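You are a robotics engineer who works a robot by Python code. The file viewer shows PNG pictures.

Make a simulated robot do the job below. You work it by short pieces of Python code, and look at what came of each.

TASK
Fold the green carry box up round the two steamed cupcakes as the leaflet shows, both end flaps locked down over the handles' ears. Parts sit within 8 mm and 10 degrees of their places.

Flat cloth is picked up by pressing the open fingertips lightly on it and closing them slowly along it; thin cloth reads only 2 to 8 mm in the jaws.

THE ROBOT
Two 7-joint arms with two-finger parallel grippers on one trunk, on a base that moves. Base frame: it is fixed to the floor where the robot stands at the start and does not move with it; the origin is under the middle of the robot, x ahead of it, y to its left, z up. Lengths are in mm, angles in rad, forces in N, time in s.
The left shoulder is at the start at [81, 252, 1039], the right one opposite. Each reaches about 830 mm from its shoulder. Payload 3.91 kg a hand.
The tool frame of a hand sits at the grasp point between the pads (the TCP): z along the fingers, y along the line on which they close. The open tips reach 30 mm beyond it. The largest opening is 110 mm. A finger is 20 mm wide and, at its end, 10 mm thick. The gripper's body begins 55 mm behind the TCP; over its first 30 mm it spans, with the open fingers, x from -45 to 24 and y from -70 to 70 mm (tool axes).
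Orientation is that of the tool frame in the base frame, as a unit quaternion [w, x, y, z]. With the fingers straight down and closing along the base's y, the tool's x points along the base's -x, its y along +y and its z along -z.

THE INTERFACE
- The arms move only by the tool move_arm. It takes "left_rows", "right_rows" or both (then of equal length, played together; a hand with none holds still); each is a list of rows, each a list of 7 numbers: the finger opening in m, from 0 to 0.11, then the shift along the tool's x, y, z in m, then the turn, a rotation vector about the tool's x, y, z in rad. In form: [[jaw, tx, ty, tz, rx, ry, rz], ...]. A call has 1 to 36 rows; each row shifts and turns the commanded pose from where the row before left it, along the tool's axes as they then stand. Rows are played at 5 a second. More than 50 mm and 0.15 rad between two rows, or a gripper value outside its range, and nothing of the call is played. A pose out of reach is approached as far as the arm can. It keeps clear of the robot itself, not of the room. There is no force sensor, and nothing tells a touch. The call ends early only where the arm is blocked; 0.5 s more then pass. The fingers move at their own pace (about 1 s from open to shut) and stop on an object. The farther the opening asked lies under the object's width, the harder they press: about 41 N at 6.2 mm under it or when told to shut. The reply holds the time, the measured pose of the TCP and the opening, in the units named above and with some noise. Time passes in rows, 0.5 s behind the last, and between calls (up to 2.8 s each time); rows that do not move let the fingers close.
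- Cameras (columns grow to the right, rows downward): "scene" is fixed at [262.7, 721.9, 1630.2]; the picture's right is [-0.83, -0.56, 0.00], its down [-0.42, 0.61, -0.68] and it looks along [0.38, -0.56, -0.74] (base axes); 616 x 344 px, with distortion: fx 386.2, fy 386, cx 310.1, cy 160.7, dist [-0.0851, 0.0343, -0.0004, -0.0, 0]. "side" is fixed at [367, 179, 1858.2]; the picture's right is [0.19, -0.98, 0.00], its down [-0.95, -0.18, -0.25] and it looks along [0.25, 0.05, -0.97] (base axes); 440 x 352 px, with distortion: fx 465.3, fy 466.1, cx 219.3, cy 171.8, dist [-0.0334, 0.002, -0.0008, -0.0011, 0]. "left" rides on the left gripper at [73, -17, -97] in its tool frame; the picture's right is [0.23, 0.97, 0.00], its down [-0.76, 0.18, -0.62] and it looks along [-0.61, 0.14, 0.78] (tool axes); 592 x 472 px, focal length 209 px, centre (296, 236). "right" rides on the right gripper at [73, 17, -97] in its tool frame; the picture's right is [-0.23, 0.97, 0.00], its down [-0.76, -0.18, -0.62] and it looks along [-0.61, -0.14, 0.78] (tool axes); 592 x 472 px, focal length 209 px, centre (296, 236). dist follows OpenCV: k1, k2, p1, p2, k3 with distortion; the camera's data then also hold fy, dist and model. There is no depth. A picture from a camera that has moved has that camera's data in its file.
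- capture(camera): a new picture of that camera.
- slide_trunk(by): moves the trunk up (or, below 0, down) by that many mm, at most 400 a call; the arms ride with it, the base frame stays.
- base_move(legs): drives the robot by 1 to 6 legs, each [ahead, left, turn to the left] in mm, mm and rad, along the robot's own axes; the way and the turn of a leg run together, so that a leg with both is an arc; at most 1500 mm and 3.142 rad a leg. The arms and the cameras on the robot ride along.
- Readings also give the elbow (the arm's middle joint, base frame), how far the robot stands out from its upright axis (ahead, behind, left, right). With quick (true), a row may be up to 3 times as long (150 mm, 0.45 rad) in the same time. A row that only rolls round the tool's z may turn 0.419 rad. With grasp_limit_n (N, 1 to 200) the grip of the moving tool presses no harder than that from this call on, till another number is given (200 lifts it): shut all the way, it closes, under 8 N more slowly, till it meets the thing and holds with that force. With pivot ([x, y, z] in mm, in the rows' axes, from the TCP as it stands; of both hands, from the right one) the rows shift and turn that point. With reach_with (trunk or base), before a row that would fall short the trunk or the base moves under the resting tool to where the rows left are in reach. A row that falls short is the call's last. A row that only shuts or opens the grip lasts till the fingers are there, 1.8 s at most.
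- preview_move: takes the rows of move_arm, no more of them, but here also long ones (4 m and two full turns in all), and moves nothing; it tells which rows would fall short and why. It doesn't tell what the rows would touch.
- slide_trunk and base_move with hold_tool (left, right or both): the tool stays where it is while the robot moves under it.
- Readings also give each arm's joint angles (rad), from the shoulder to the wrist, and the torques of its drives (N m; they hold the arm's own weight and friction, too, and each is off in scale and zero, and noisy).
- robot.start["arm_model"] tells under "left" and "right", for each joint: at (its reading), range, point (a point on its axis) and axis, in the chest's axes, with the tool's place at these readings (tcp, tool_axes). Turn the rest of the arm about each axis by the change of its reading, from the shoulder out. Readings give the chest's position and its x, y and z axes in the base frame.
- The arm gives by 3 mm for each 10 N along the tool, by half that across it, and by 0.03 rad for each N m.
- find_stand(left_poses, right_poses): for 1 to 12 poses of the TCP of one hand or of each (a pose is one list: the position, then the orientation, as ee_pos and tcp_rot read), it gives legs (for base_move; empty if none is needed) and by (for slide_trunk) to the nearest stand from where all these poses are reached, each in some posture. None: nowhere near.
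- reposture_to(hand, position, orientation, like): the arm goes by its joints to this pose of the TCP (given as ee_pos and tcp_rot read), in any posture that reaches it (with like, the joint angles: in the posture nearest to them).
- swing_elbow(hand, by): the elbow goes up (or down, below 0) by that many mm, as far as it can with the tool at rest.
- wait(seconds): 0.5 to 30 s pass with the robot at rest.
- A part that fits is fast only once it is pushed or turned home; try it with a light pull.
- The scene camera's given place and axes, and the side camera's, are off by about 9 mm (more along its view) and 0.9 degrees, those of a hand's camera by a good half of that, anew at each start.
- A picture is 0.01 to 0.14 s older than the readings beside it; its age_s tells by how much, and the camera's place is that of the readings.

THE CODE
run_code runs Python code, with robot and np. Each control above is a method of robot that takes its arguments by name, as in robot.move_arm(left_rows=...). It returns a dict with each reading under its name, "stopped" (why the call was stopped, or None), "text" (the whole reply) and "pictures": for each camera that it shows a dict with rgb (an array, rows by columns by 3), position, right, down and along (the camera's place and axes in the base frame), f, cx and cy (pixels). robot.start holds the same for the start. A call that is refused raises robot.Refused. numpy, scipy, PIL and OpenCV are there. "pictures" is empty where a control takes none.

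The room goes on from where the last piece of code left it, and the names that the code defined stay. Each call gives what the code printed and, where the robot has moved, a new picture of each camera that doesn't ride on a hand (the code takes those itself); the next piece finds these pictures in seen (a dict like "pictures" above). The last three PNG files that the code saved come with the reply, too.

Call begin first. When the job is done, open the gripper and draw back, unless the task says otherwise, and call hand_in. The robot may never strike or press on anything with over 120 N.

Request:
begin()

```text
The code runs in /workdir/runs/start0.
t: 0.0
left_ee_pos: [403.9, 359.5, 1030.4]
left_tcp_rot: [0.0, -0.001, 1.0, 0.0]
left_opening: 109.9
left_joint angles: [0.283, 2.056, 0.641, 2.04, 2.114, -1.606, 0.707]
left_joint torques: [8.96, 9.8, 6.51, -3.48, 0.07, 0.02, 0.04]
left_elbow: [156.3, 536.9, 1193.2]
right_ee_pos: [428.7, -56.2, 1068.8]
right_tcp_rot: [0.0, 0.001, 1.0, 0.0]
right_opening: 109.8
right_joint angles: [2.508, 0.363, -1.307, 1.754, -1.161, 1.874, -1.642]
right_joint torques: [16.28, 1.68, 6.56, -2.65, -0.06, 0.0, -0.15]
right_elbow: [382.3, -340.4, 1157.2]
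trunk travel left (down, up): [-300.0, 214.0]
robot x, y, heading: [1.7, 1.8, 0.002]
stands out: [479.0, 316.0, 618.0, 409.0]
chest position: [63.7, 0.3, 1050.6]
chest axes: [[0.8328, 0.0, -0.5536], [0.0, 1.0, 0.0], [0.5536, 0.0, 0.8328]]
at 0 s; pictures: scene, side
```

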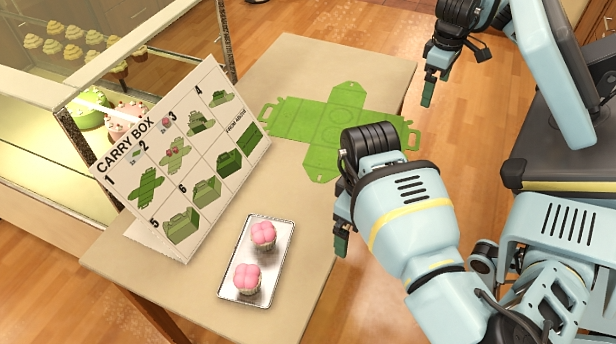

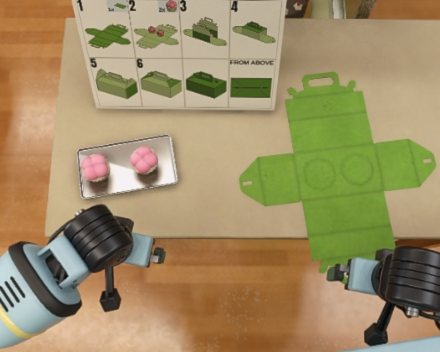

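```python
import numpy as np, cv2, json
from PIL import Image
print({k:(v if k not in('pictures','text') else None) for k,v in robot.start.items()})
for k,p in robot.start['pictures'].items():
    print(k,{a:b for a,b in p.items() if a!='rgb'})
def save(p,name,s=2,crop=None):
    im=p['rgb']
    if crop: im=im[crop[1]:crop[3],crop[0]:crop[2]]
    im=cv2.resize(np.ascontiguousarray(im),None,fx=s,fy=s,interpolation=cv2.INTER_CUBIC)
    Image.fromarray(im).save(name)
r=robot.capture(camera='left'); pl=r['pictures']['left']; save(pl,'left.png')
r=robot.capture(camera='right'); pr=r['pictures']['right']; save(pr,'right.png')
save(robot.start['pictures']['side'],'side.png',3)
print({a:b for a,b in pl.items() if a!='rgb'})
print(r.keys())
```

```text
{'stopped': None, 'text': None, 't': 0.0, 'left_ee_pos': [403.9, 359.5, 1030.4], 'left_tcp_rot': [0.0, -0.001, 1.0, 0.0], 'left_opening': 109.9, 'left_joint angles': [0.283, 2.056, 0.641, 2.04, 2.114, -1.606, 0.707], 'left_joint torques': [8.96, 9.8, 6.51, -3.48, 0.07, 0.02, 0.04], 'left_elbow': [156.3, 536.9, 1193.2], 'right_ee_pos': [428.7, -56.2, 1068.8], 'right_tcp_rot': [0.0, 0.001, 1.0, 0.0], 'right_opening': 109.8, 'right_joint angles': [2.508, 0.363, -1.307, 1.754, -1.161, 1.874, -1.642], 'right_joint torques': [16.28, 1.68, 6.56, -2.65, -0.06, 0.0, -0.15], 'right_elbow': [382.3, -340.4, 1157.2], 'trunk travel left (down, up)': [-300.0, 214.0], 'robot x, y, heading': [1.7, 1.8, 0.002], 'stands out': [479.0, 316.0, 618.0, 409.0], 'chest position': [63.7, 0.3, 1050.6], 'chest axes': [[0.8328, 0.0, -0.5536], [0.0, 1.0, 0.0], [0.5536, 0.0, 0.8328]], 'pictures': None, 'arm_model': {'left': {'at': [0.28239, 2.056, 0.64106, 2.03977, 2.11394, -1.60553, 0.70686], 'range': [[-1.15192, 2.96706], [-0.40143, 2.56563], [-2.56563, 2.56563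], [0.03491, 2.51327], [-2.86234, 2.86234], [-2.00713, 2.00713], [-3.00197, 3.00197]], 'point': [[20.0, 182.0, 0.0], [20.0, 252.0, 0.0], [7.0, 340.3, 44.7], [-4.6, 538.0, 171.0], [60.7, 494.1, 237.2], [188.9, 358.6, 331.2], [219.4, 358.6, 285.4]], 'axis': [[0.0, -1.0, 0.0], [0.9604, 0.0, 0.2787], [0.13, -0.8846, -0.4479], [0.7719, 0.3738, -0.5142], [-0.6138, 0.6486, -0.45], [-0.5405, -0.7608, -0.3594], [-0.5537, 0.0, 0.8327]], 'slides': [False, False, False, False, False, False, False], 'tcp': [294.1, 358.6, 172.9], 'tool_axes': [[-0.8327, -0.0005, -0.5537], [-0.0004, 1.0, -0.0003], [0.5537, 0.0, -0.8327]]}, 'right': {'at': [2.50734, 0.36355, -1.30655, 1.75353, -1.16012, 1.87379, -1.64218], 'range': [[-1.15192, 2.96706], [-0.40143, 2.56563], [-2.56563, 2.56563], [0.03491, 2.51327], [-2.86234, 2.86234], [-2.00713, 2.00713], [-3.00197, 3.00197]], 'point': [[20.0, -182.0, 0.0], [20.0, -252.0, 0.0], [75.3, -287.5, 75.2], [204.1, -343.3, 263.5], [209.9, -255.3, 316.3], [187.4, -56.5, 376.3], [217.9, -56.4, 330.5]], 'axis': [[0.0, -1.0, 0.0], [0.8055, 0.0, -0.5926], [0.5539, -0.3556, 0.7528], [-0.8326, -0.2441, 0.4973], [-0.1074, 0.9518, 0.2873], [-0.8306, 0.0729, -0.552], [0.5535, 0.0004, -0.8328]], 'slides': [False, False, False, False, False, False, False], 'tcp': [292.6, -56.4, 218.0], 'tool_axes': [[-0.8328, 0.0016, -0.5535], [0.0011, 1.0, 0.0012], [0.5535, 0.0004, -0.8328]]}}}
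scene {'position': array([ 262.7,  721.9, 1630.2]), 'right': array([-0.8251, -0.565 ,  0.    ]), 'down': array([-0.4157,  0.6072, -0.6771]), 'along': array([ 0.3825, -0.5587, -0.7359]), 'f': 386.2, 'cx': 310.1, 'cy': 160.7, 'fy': 386.0, 'dist': array([-0.0851,  0.0343, -0.0004, -0.    ,  0.    ]), 'model': 'radial', 'age_s': 0.071}
right {'position': array([ 355.2,  -39.2, 1165.7]), 'right': array([0.2284, 0.9736, 0.0019]), 'down': array([ 0.7609, -0.1797,  0.6235]), 'along': array([ 0.6073, -0.1409, -0.7819]), 'f': 208.9, 'cx': 296.0, 'cy': 236.0, 'age_s': 0.046}
left {'position': array([ 332.5,  340.6, 1127.1]), 'right': array([-2.270e-01,  9.739e-01, -4.000e-04]), 'down': array([0.7616, 0.1777, 0.6232]), 'along': array([ 0.6069,  0.1412, -0.7821]), 'f': 208.9, 'cx': 296.0, 'cy': 236.0, 'age_s': 0.048}
side {'position': array([ 367. ,  179. , 1858.2]), 'right': array([ 0.1857, -0.9826,  0.    ]), 'down': array([-0.9507, -0.1797, -0.2528]), 'along': array([ 0.2484,  0.0469, -0.9675]), 'f': 465.3, 'cx': 219.3, 'cy': 171.8, 'fy': 466.1, 'dist': array([-0.0334,  0.002 , -0.0008, -0.0011,  0.    ]), 'model': 'radial', 'age_s': 0.075}
{'position': array([ 332.5,  340.6, 1127.1]), 'right': array([-2.270e-01,  9.739e-01, -4.000e-04]), 'down': array([0.7616, 0.1777, 0.6232]), 'along': array([ 0.6069,  0.1412, -0.7821]), 'f': 208.9, 'cx': 296.0, 'cy': 236.0, 'age_s': 0.048}
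dict_keys(['stopped', 'text', 'taken', 'pictures'])
at 0 s; pictures: left.png, right.png, side.png
```

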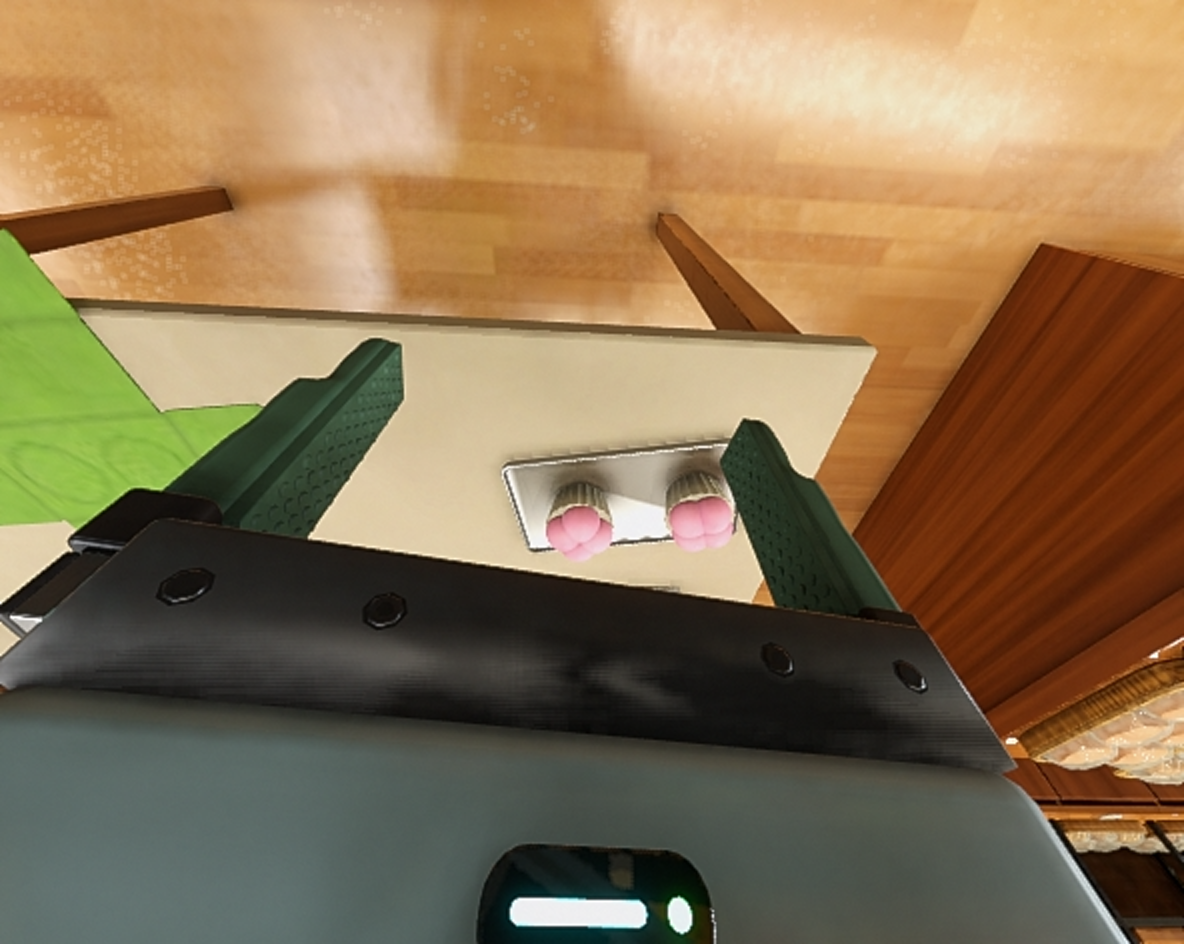

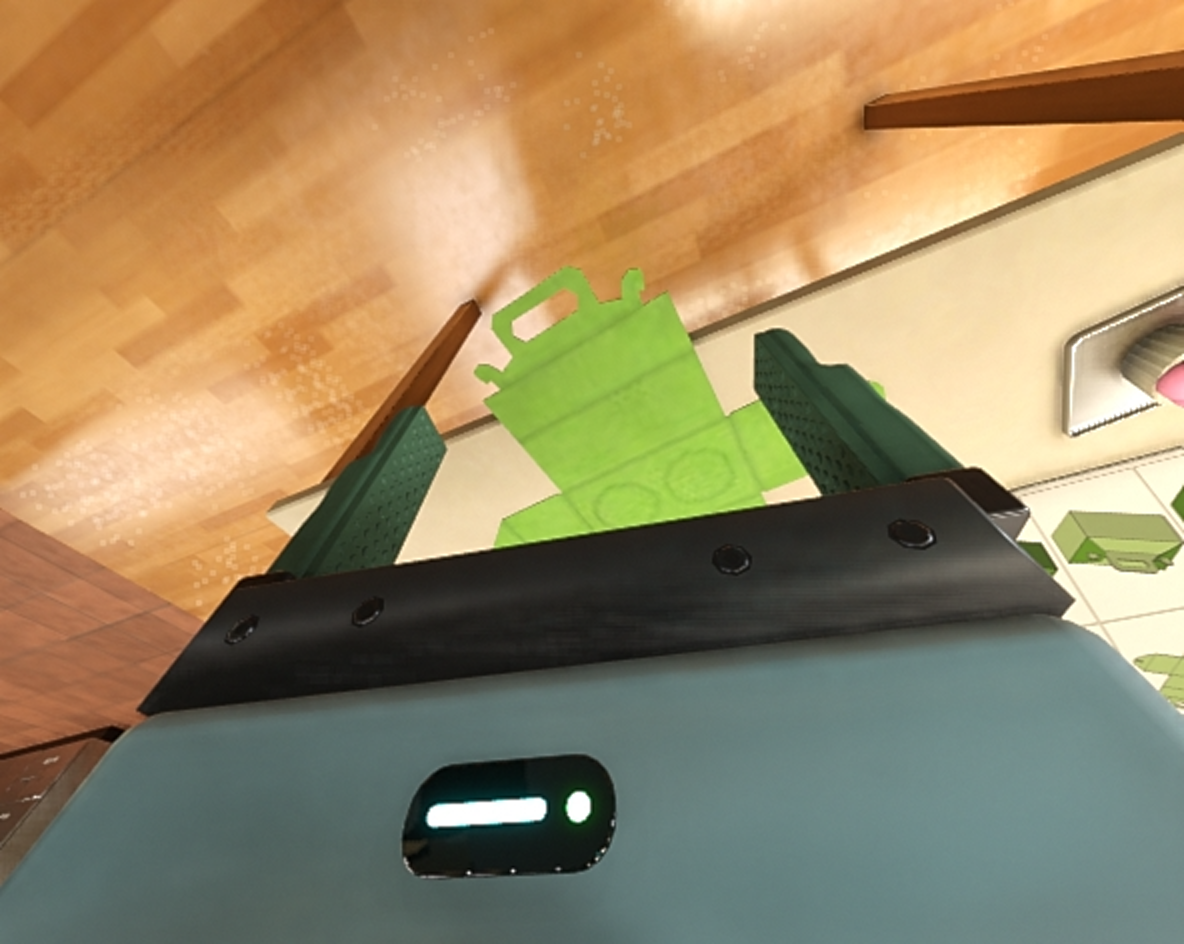

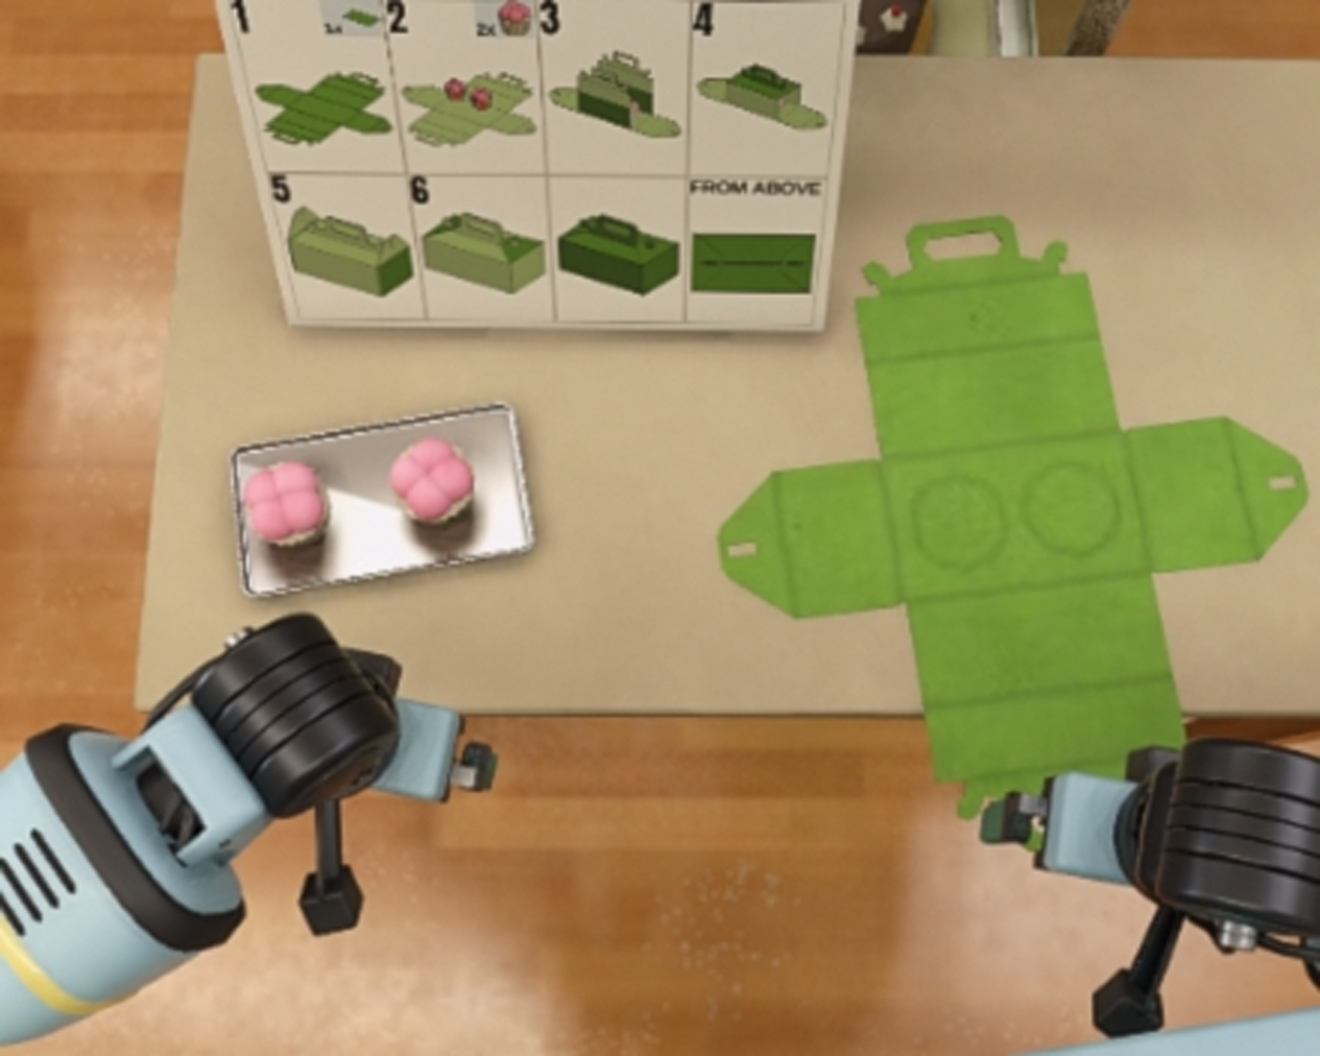

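```python
from scipy.spatial.transform import Rotation as Rot
def ray(p,uv):
    u,v=uv
    fx=p['f']; fy=p.get('fy',fx)
    if 'dist' in p and p['dist'] is not None:
        K=np.array([[fx,0,p['cx']],[0,fy,p['cy']],[0,0,1.]])
        xy=cv2.undistortPoints(np.array([[[u,v]]],float),K,np.array(p['dist'],float))[0,0]
    else: xy=np.array([(u-p['cx'])/fx,(v-p['cy'])/fy])
    d=xy[0]*np.array(p['right'])+xy[1]*np.array(p['down'])+np.array(p['along'])
    return np.array(p['position'],float),d/np.linalg.norm(d)
def onz(p,uv,z):
    o,d=ray(p,uv); return o+d*(z-o[2])/d[2]
def proj(p,X):
    X=np.atleast_2d(np.array(X,float))-np.array(p['position'])
    c=np.stack([X@p['right'],X@p['down'],X@p['along']],1)
    x=c[:,0]/c[:,2]; y=c[:,1]/c[:,2]
    fx=p['f']; fy=p.get('fy',fx)
    if 'dist' in p and p['dist'] is not None:
        k1,k2,p1,p2,k3=p['dist']; r2=x*x+y*y; g=1+k1*r2+k2*r2**2+k3*r2**3
        x,y=x*g+2*p1*x*y+p2*(r2+2*x*x), y*g+p1*(r2+2*y*y)+2*p2*x*y
    return np.stack([x*fx+p['cx'],y*fy+p['cy']],1)
def tri(obs):
    A=np.zeros((3,3));b=np.zeros(3)
    for p,uv in obs:
        o,d=ray(p,uv); M=np.eye(3)-np.outer(d,d); A+=M;b+=M@o
    X=np.linalg.solve(A,b)
    return X,[round(float(np.linalg.norm(np.cross(X-ray(p,uv)[0],ray(p,uv)[1]))),1) for p,uv in obs]
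np.set_printoptions(precision=2,suppress=True,linewidth=160)
sc0=robot.start['pictures']['scene']; sd0=robot.start['pictures']['side']
save(sc0,'a.png',6,(80,45,290,275))
save(sd0,'b.png',6,(65,0,295,115))
save(sc0,'c.png',6,(240,60,440,200))
```

```text
at 0 s; pictures: a.png, b.png, c.png
```

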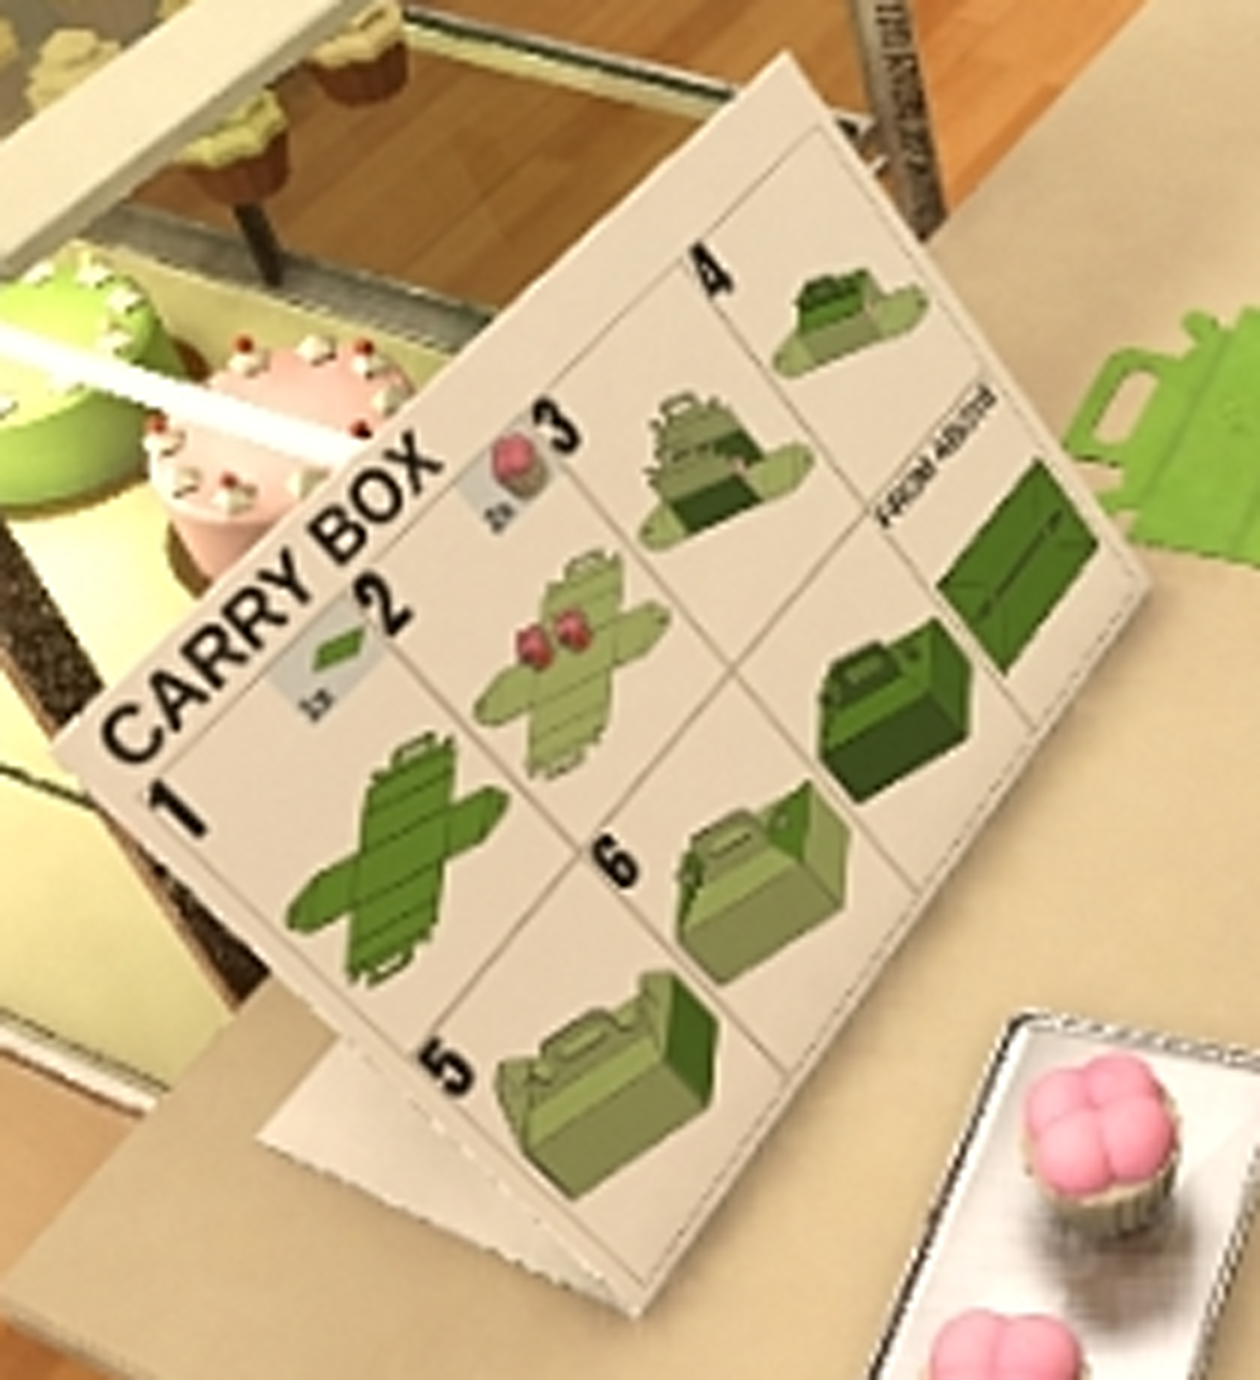

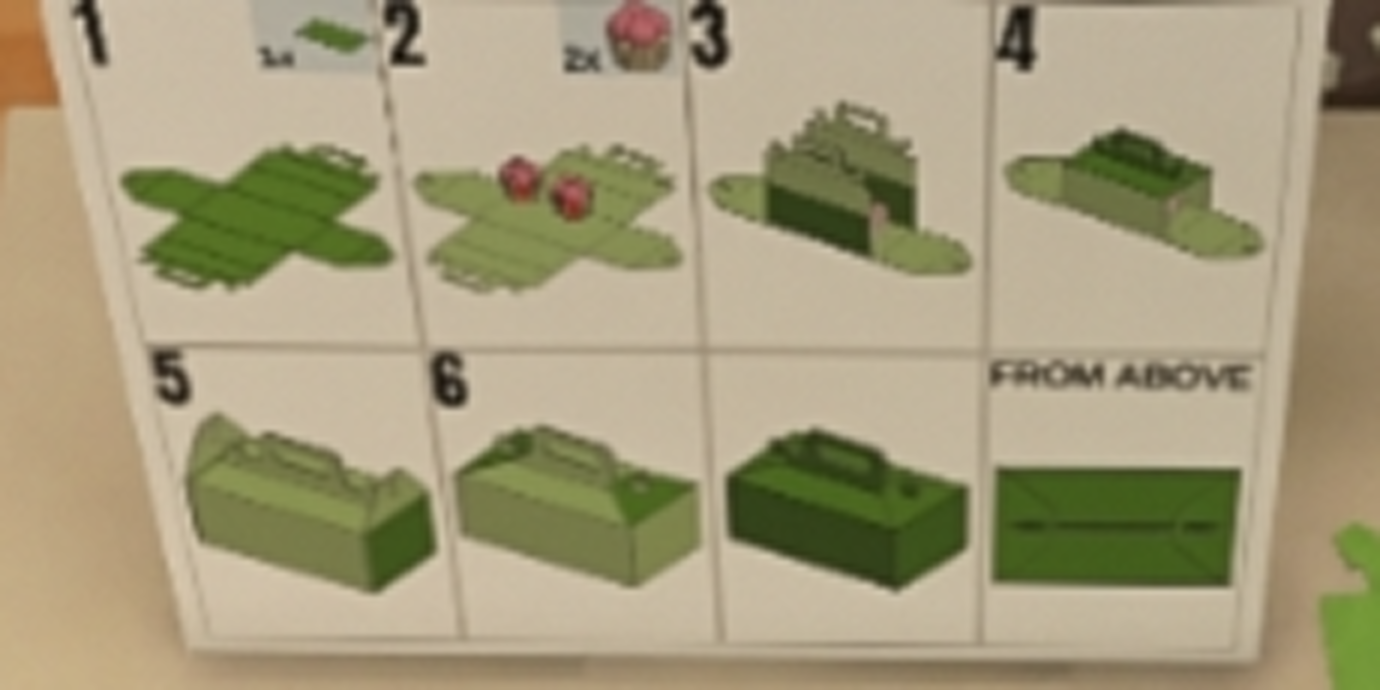

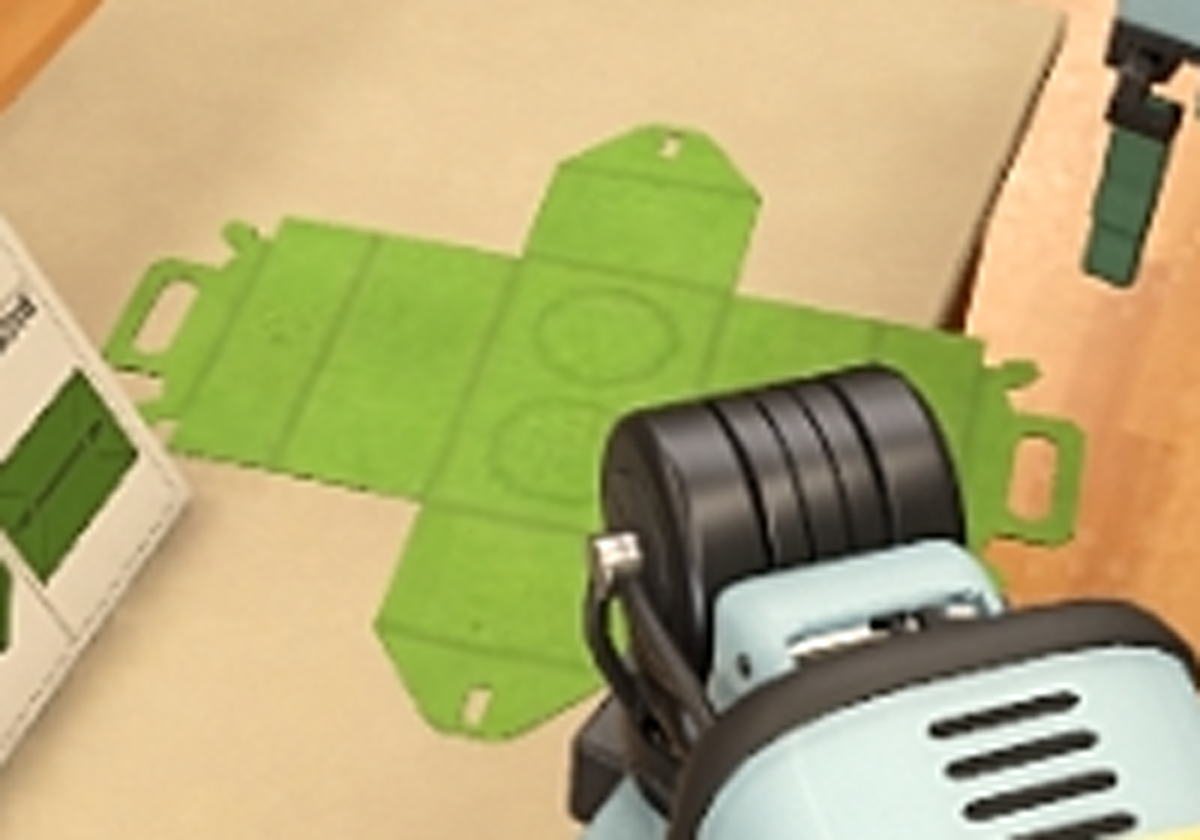

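```python
def U(x,y,s,ox=0,oy=0): return ((x+.5)/s-.5+ox,(y+.5)/s-.5+oy)
pts={'farR':((1087,273),(287,217)),'farL':((856,298),(168,448)),'bFL':((881,460),(420,500)),'bFR':((1123,430),(522,258)),'bNR':((1152,573),(737,295)),
'rF':((1227,417),(560,163)),'rN':((1260,560),(762,200)),'lF':((774,472),(374,627)),'slotR':((1281,483),(671,147)),'slotL':((742,549),(478,707))}
for k,(a,b) in pts.items():
    print(k,tri([(sd0,U(*a,3)),(sc0,U(*b,6,240,60))]))
print('right cam')
for k,a,b in [('nearL',(938,783),(667,292)),('bNL',(906,603),(726,417)),('bNR',(1152,573),(561,493))]:
    print(k,tri([(sd0,U(*a,3)),(pr,U(*b,2))]))
print('cakes')
print(tri([(sd0,U(432,478,3)),(sc0,(263.5,232)),(pl,U(580,530,2))]))
print(tri([(sd0,U(285,500,3)),(sc0,(247,275)),(pl,U(700,522,2))]))
print('tray',tri([(sd0,U(530,550,3)),(pl,U(504,466,2))]))
print('table corner',tri([(sd0,U(135,708,3)),(pl,U(876,349,2))]))
```

```text
farR (array([886.07, -64.94, 850.96]), [4.2, 4.2])
farL (array([831.04, 109.88, 846.12]), [2.2, 2.2])
bFL (array([704.62,  72.21, 849.21]), [4.2, 4.2])
bFR (array([ 761.24, -105.57,  852.72]), [4.0, 4.0])
bNR (array([ 650.96, -136.73,  858.96]), [2.3, 2.3])
rF (array([ 784.71, -181.26,  858.38]), [4.4, 4.4])
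rN (array([ 677.1 , -214.71,  859.19]), [3.9, 3.9])
lF (array([679.14, 149.63, 846.37]), [2.2, 2.2])
slotR (array([ 739.09, -224.4 ,  862.17]), [4.7, 4.7])
slotL (array([614.73, 162.88, 846.61]), [1.1, 1.1])
right cam
nearL (array([467.66,  -6.3 , 815.6 ]), [7.1, 7.1])
bNL (array([599.86,  36.37, 808.5 ]), [6.7, 6.7])
bNR (array([ 666.33, -153.53,  794.43]), [3.9, 3.9])
cakes
(array([617.95, 393.  , 862.25]), [5.6, 8.3, 8.5])
(array([580.09, 496.11, 864.03]), [5.5, 6.8, 7.7])
tray (array([588.74, 317.77, 814.4 ]), [4.4, 4.4])
table corner (array([414.27, 597.86, 792.9 ]), [3.5, 3.5])
at 0 s; pictures: none, as the robot has not moved
```

```python
import time, pickle
def q2R(q): return Rot.from_quat([q[1],q[2],q[3],q[0]]).as_matrix()
def R2q(R):
    q=Rot.from_matrix(R).as_quat(); return [float(q[3]),float(q[0]),float(q[1]),float(q[2])]
def rv(v): return Rot.from_rotvec(np.array(v,float)).as_matrix()
def Rx(d): return rv([np.radians(d),0,0])
def Ry(d): return rv([0,np.radians(d),0])
def Rz(d): return rv([0,0,np.radians(d)])
DOWN=np.diag([-1.,1,-1])
LAST=dict(robot.start)
def meas(h,r=None):
    r=r or LAST
    return np.array(r[h+'_ee_pos'],float),q2R(r[h+'_tcp_rot'])
CMD={h:meas(h) for h in('left','right')}
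JAW={'left':0.11,'right':0.11}
def upd(r):
    global LAST
    if 'left_ee_pos' in r: LAST=r
    if r.get('stopped'): print('STOPPED:',r['stopped'])
    return r
def sync(*hs):
    for h in hs or ('left','right'): CMD[h]=meas(h)
def seg(a,b,v=30,w=0.12,n=None):
    p0,R0=a[:2];p1,R1=b[:2]
    p0=np.array(p0,float);p1=np.array(p1,float)
    d=Rot.from_matrix(R0.T@R1).as_rotvec()
    if n is None: n=max(1,int(np.ceil(max(np.linalg.norm(p1-p0)/v,np.linalg.norm(d)/w)-1e-9)))
    return [(p0+(p1-p0)*k/n,R0@rv(d*k/n)) for k in range(1,n+1)]
def torows(h,path,start=None):
    p,R=start or CMD[h]; rows=[]; j=JAW[h]
    for w in path:
        if len(w)>2 and w[2] is not None: j=w[2]
        t=R.T@(np.array(w[0])-p)/1000; r=Rot.from_matrix(R.T@w[1]).as_rotvec()
        rows.append([float(j)]+[float(x) for x in t]+[float(x) for x in r]); p,R=np.array(w[0],float),w[1]
    return rows
def status(hs=('left','right')):
    for h in hs:
        p,R=meas(h); e=p-CMD[h][0]; a=Rot.from_matrix(R@CMD[h][1].T).as_rotvec()
        print(f"{h}: pos {p} err {e} ang {np.degrees(a)} open {LAST[h+'_opening']} q {np.array(LAST[h+'_joint angles'])} elbow {np.array(LAST[h+'_elbow'])}")
def play(left=None,right=None,quiet=False,**kw):
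    P={h:list(x) for h,x in(('left',left),('right',right)) if x}
    n=max(len(x) for x in P.values())
    for h in P: P[h]+= [P[h][-1]]*(n-len(P[h]))
    r=None
    for i in range(0,n,36):
        a={h+'_rows':torows(h,P[h][i:i+36]) for h in P}
        r=upd(robot.move_arm(**a,**kw))
        for h in P:
            w=P[h][min(i+35,n-1)]; CMD[h]=(np.array(w[0],float),w[1]); JAW[h]=a[h+'_rows'][-1][0]
        if r.get('stopped'):
            print(r['text'][:600]); break
    if not quiet: status(tuple(P))
    return r
def path(h,wps,v=30,w=0.12,start=None):
    cur=start or CMD[h]; out=[]
    for wp in wps:
        p=np.array(wp[0],float) if wp[0] is not None else cur[0]; R=wp[1] if len(wp)>1 and wp[1] is not None else cur[1]
        j=wp[2] if len(wp)>2 else None
        out+=[(a,b,j) for a,b in seg(cur,(p,R),v,w)]; cur=(p,R)
    return out
def go(h,p=None,R=None,jaw=None,v=30,w=0.12,**kw):
    return play(**{h:path(h,[(p,R,jaw)],v,w)},**kw)
def grip(h,j,n=1,**kw):
    return play(**{h:[(CMD[h][0],CMD[h][1],j)]*n},**kw)
def prev(h,pth):
    r=robot.preview_move(**{h+'_rows':torows(h,pth)}); print(r['text'][:900]); return r
PICS=[]
def cap(c,name=None,s=2,crop=None):
    p=robot.capture(camera=c)['pictures'][c]; p=dict(p); p['cam']=c
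    if c in('left','right'): p['tool']=meas(c)
    PICS.append(p); p['id']=len(PICS)-1
    if name: save(p,name,s,crop)
    print('pic',p['id'],c)
    return p
r=go('right',[520,-60,1060],Ry(-25)@DOWN)
print(r['text'])
print(r['pictures'].keys())
p=cap('right','a.png')
```

```text
right: pos [ 519.1  -61.8 1059.2] err [-0.9 -1.8 -0.8] ang [-0.22  0.29 -0.05] open 109.8 q [ 2.56  0.4  -1.46  1.78 -1.58  1.68 -1.77] elbow [ 373.9 -354.2 1163.7]
t: 1.3
left_ee_pos: [403.9, 359.6, 1030.4]
left_tcp_rot: [0.0, -0.001, 1.0, 0.0]
left_opening: 109.9
left_joint angles: [0.283, 2.056, 0.641, 2.04, 2.114, -1.606, 0.707]
left_joint torques: [9.19, 9.42, 6.57, -3.87, 0.03, 0.03, -0.02]
left_elbow: [156.3, 536.9, 1193.2]
right_ee_pos: [519.1, -61.8, 1059.2]
right_tcp_rot: [0.214, 0.0, 0.977, -0.002]
right_opening: 109.8
right_joint angles: [2.557, 0.4, -1.456, 1.778, -1.581, 1.681, -1.766]
right_joint torques: [16.66, 1.49, 7.07, -2.6, -0.55, -0.18, -0.11]
right_elbow: [373.9, -354.2, 1163.7]
right joints allow a turn about the tool's z of: [4.712, -1.222]
trunk travel left (down, up): [-300.0, 214.0]
robot x, y, heading: [1.7, 1.8, 0.002]
stands out: [541.0, 316.0, 618.0, 415.0]
chest position: [63.7, 0.3, 1050.8]
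chest axes: [[0.8329, 0.0, -0.5535], [0.0, 1.0, 0.0], [0.5535, 0.0, 0.8329]]
dict_keys([])
pic 0 right
at 1 s; pictures: scene, side, a.png
```

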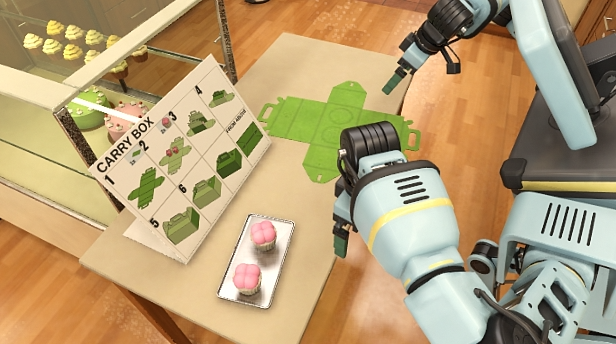

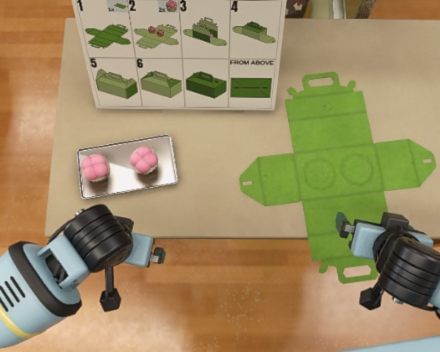

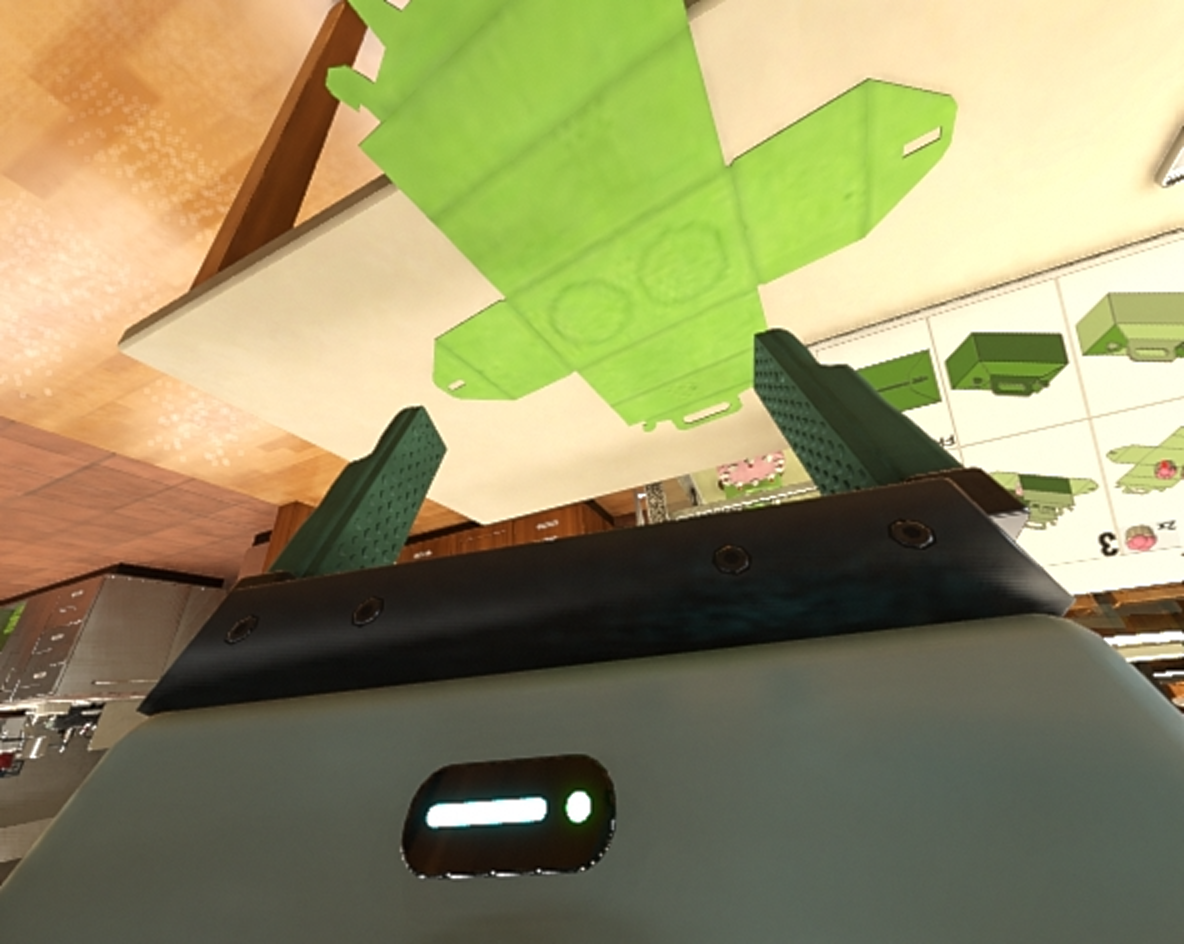

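```python
def view(h,p,R,name=None):
    pth=path(h,[(p,R)],v=45,w=0.14)
    play(**{h:pth}); 
    upd(robot.wait(seconds=0.5))
    return cap(h,name)
view('right',[600,-60,1040],Rz(15)@Ry(-5)@DOWN,'a.png')
view('right',[620,-170,1000],Rz(55)@Ry(-5)@DOWN,'b.png')
view('right',[560,20,1000],Rz(-15)@Ry(-5)@DOWN,'c.png')
```

```text
right: pos [ 597.4  -59.4 1041.6] err [-2.6  0.6  1.6] ang [-0.01  0.26  0.19] open 109.8 q [ 2.46  0.21 -1.45  1.16 -1.42  1.79 -2.43] elbow [ 396.1 -294.1 1140.9]
pic 1 right
right: pos [ 611.5 -138.  1013.6] err [-8.5 32.  13.6] ang [  0.22  -0.21 -11.63] open 109.8 q [ 2.3   0.39 -1.29  1.26 -1.56  1.84 -3.02] elbow [ 393.5 -354.2 1092.8]
pic 2 right
right: pos [ 593.8   60.4 1012.4] err [33.8 40.4 12.4] ang [  0.13  -0.09 -12.09] open 109.8 q [ 2.41 -0.17 -1.4   0.79 -1.57  1.82 -1.69] elbow [ 394.7 -166.3 1122.2]
pic 3 right
at 8 s; pictures: scene, side, a.png, b.png, c.png
```

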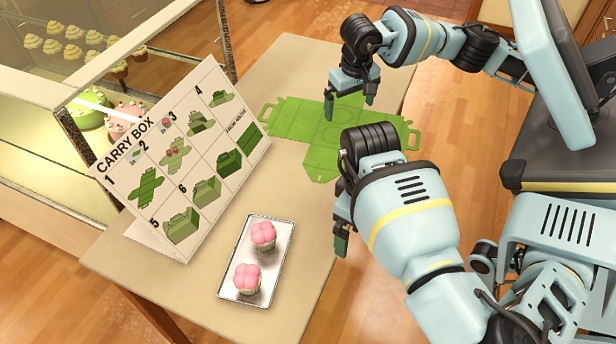

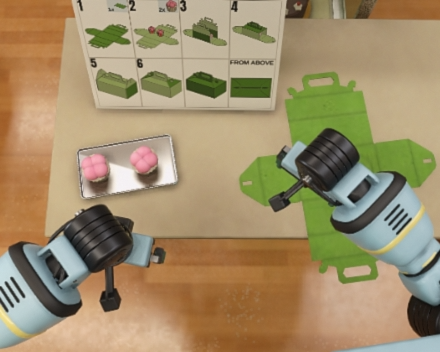

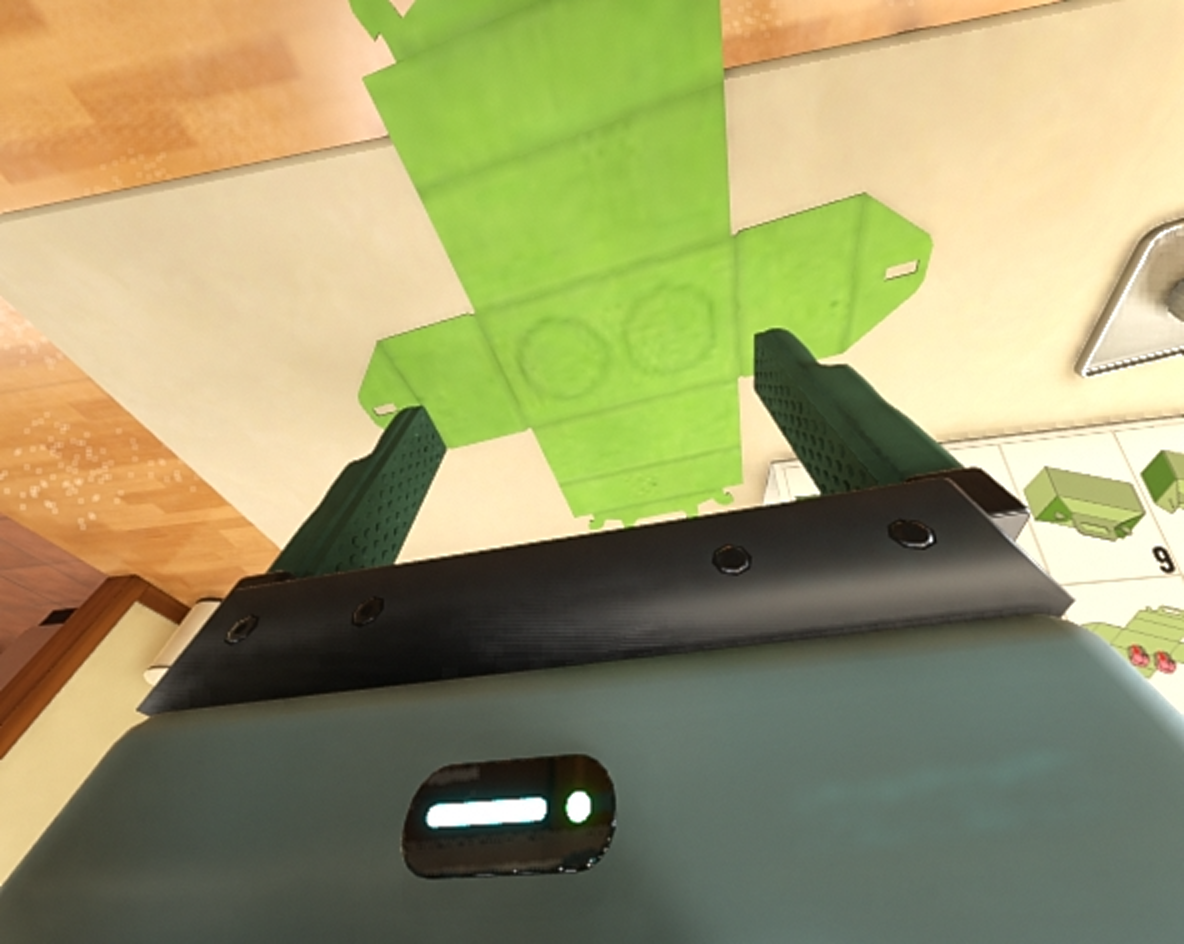

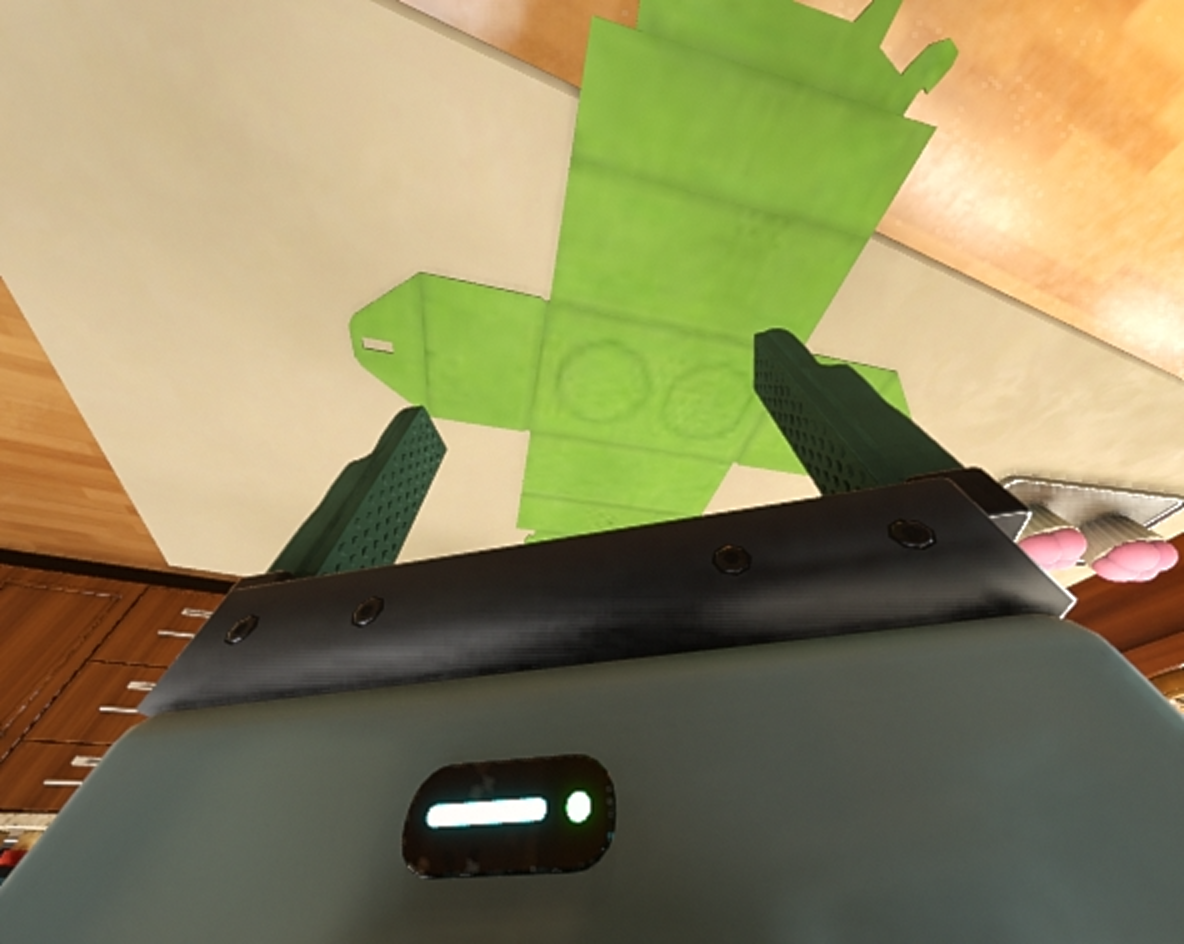

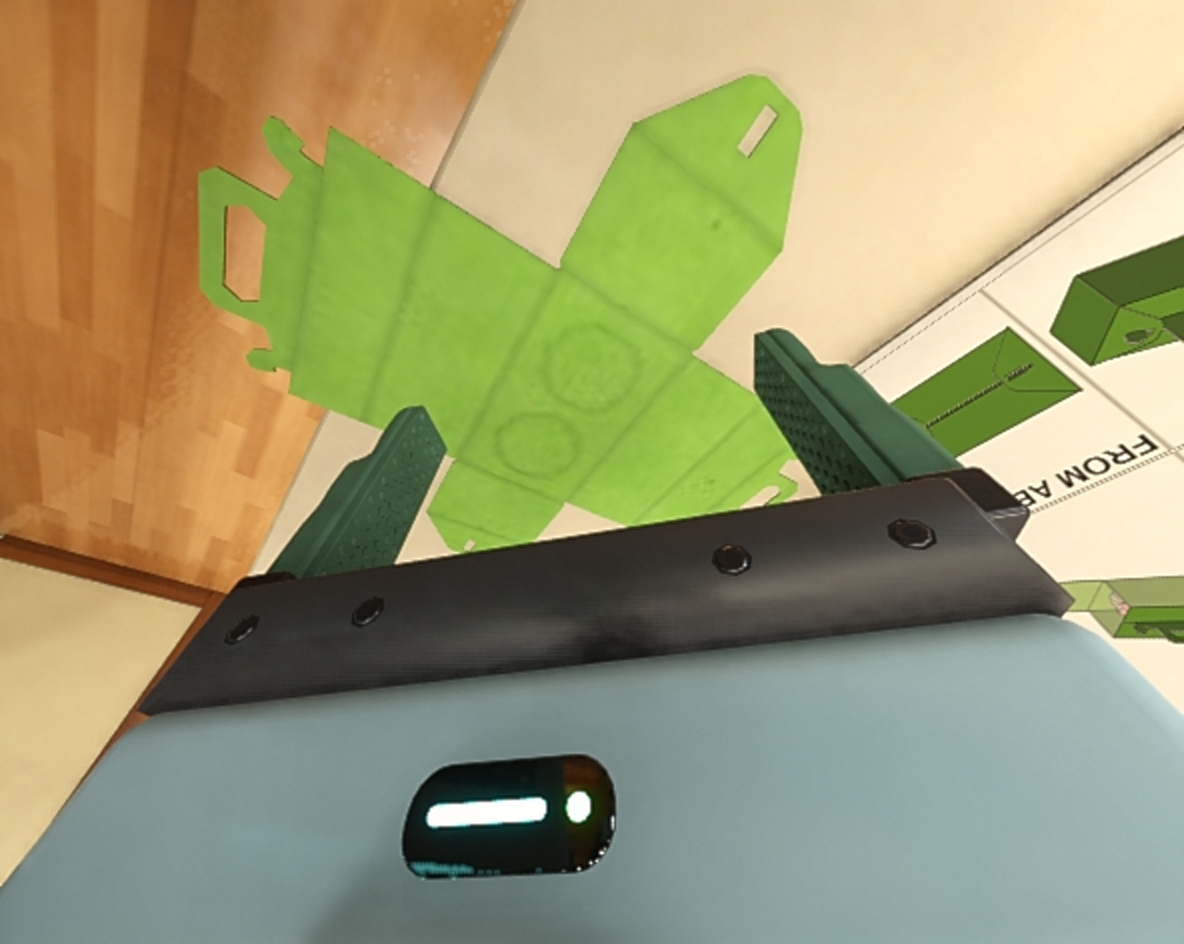

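```python
sync('right')
r=prev('right',path('right',[([620,-170,1000],Rz(65)@Ry(-5)@DOWN)]))
print({k:v for k,v in r.items() if k!='text'})
r=prev('right',path('right',[([520,-100,1000],Rz(0)@Ry(-5)@DOWN)]))
print({k:v for k,v in r.items() if k!='text'})
print(LAST['text'])
```

```text
right hand would fall short: row 11, 12, 13, 14 (row 11: joint 7 at its end (1 is at the shoulder); short by 3.0 mm and 0.017 rad; another posture of the arm reaches the last pose; with reach_with the robot looks for a place from which the rows are in reach)
{'stopped': None, 'right hand would fall short': 'row 11, 12, 13, 14 (row 11: joint 7 at its end (1 is at the shoulder); short by 3.0 mm and 0.017 rad; another posture of the arm reaches the last pose; with reach_with the robot looks for a place from which the rows are in reach)', 'pictures': {}}
every row is in reach
{'stopped': None, 'every row is in reach': '', 'pictures': {}}
t: 7.6
left_ee_pos: [403.9, 359.5, 1030.4]
left_tcp_rot: [0.0, -0.001, 1.0, 0.0]
left_opening: 109.9
left_joint angles: [0.286, 2.058, 0.642, 2.037, 2.117, -1.609, 0.707]
left_joint torques: [9.08, 9.13, 6.46, -3.27, 0.02, 0.02, 0.0]
left_elbow: [156.4, 536.1, 1192.2]
right_ee_pos: [593.9, 60.2, 1012.5]
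right_tcp_rot: [0.044, 0.233, 0.971, -0.008]
right_opening: 109.8
right_joint angles: [2.407, -0.169, -1.401, 0.796, -1.573, 1.815, -1.695]
right_joint torques: [19.53, 3.73, 4.73, 0.33, -0.09, -0.06, -0.11]
right_elbow: [394.8, -168.3, 1121.2]
trunk travel left (down, up): [-300.0, 214.0]
robot x, y, heading: [1.7, 1.8, 0.002]
stands out: [636.0, 316.0, 618.0, 316.0]
chest position: [63.9, 0.3, 1048.2]
chest axes: [[0.8318, 0.0, -0.5551], [0.0, 1.0, 0.0001], [0.5551, -0.0001, 0.8318]]
at 8 s; pictures: scene, side
```

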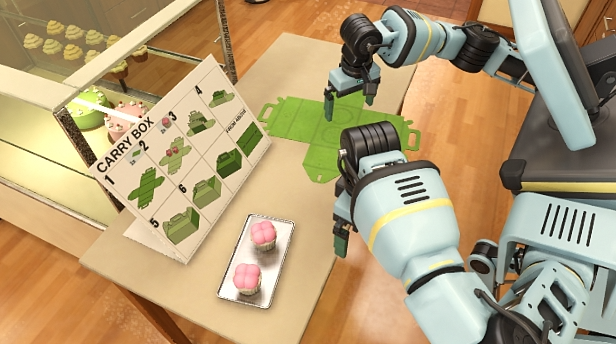

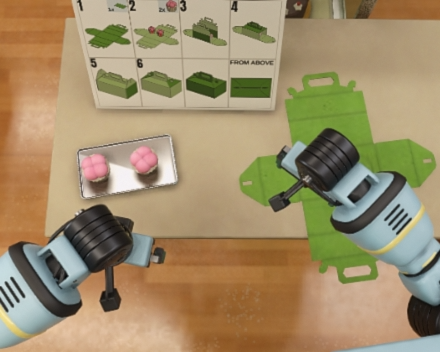

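```python
class Short(Exception): pass
def play(left=None,right=None,quiet=False,check=True,**kw):
    P={h:list(x) for h,x in(('left',left),('right',right)) if x}
    n=max(len(x) for x in P.values())
    for h in P: P[h]+= [P[h][-1]]*(n-len(P[h]))
    r=None
    for i in range(0,n,36):
        a={h+'_rows':torows(h,P[h][i:i+36]) for h in P}
        if check:
            pv=robot.preview_move(**a)
            if 'every row is in reach' not in pv['text'] or 'short' in pv['text']:
                raise Short(pv['text'][:700])
        r=upd(robot.move_arm(**a,**kw))
        for h in P:
            w=P[h][min(i+35,n-1)]; CMD[h]=(np.array(w[0],float),w[1]); JAW[h]=a[h+'_rows'][-1][0]
        odd=[l for l in r['text'].split('\n') if not any(l.startswith(k) for k in('t:','left_','right_','trunk travel','robot x','stands out','chest ','left joints allow','right joints allow'))]
        if odd: print('NOTE',odd)
        if r.get('stopped') or any('short' in l for l in odd):
            status(tuple(P)); raise Short(r['text'][:300])
    if not quiet: status(tuple(P))
    return r
view('right',[500,-120,960],Rz(20)@Ry(5)@DOWN,'a.png')
view('right',[640,-100,950],Rz(-20)@Ry(-10)@DOWN,'b.png')
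view('right',[680,-100,950],Rz(30)@Ry(-20)@DOWN,'c.png')
```

```text
right: pos [ 498.8 -118.8  961.6] err [-1.2  1.2  1.6] ang [-0.09  0.22  0.06] open 109.8 q [ 2.37  0.5  -1.51  1.69 -1.3   1.77 -2.27] elbow [ 380.4 -383.8 1102.2]
pic 4 right
right: pos [639.5 -99.5 950.6] err [-0.5  0.5  0.6] ang [-0.25  0.49 -0.04] open 109.8 q [ 2.35  0.27 -1.6   1.19 -1.57  1.62 -1.88] elbow [ 400.5 -311.4 1106.8]
pic 5 right
right: pos [680.1 -98.3 951. ] err [0.1 1.7 1. ] ang [-0.27  0.15 -0.04] open 109.8 q [ 2.28  0.35 -1.52  1.19 -1.6   1.38 -2.82] elbow [ 400.  -338.7 1086.1]
pic 6 right
at 14 s; pictures: scene, side, a.png, b.png, c.png
```

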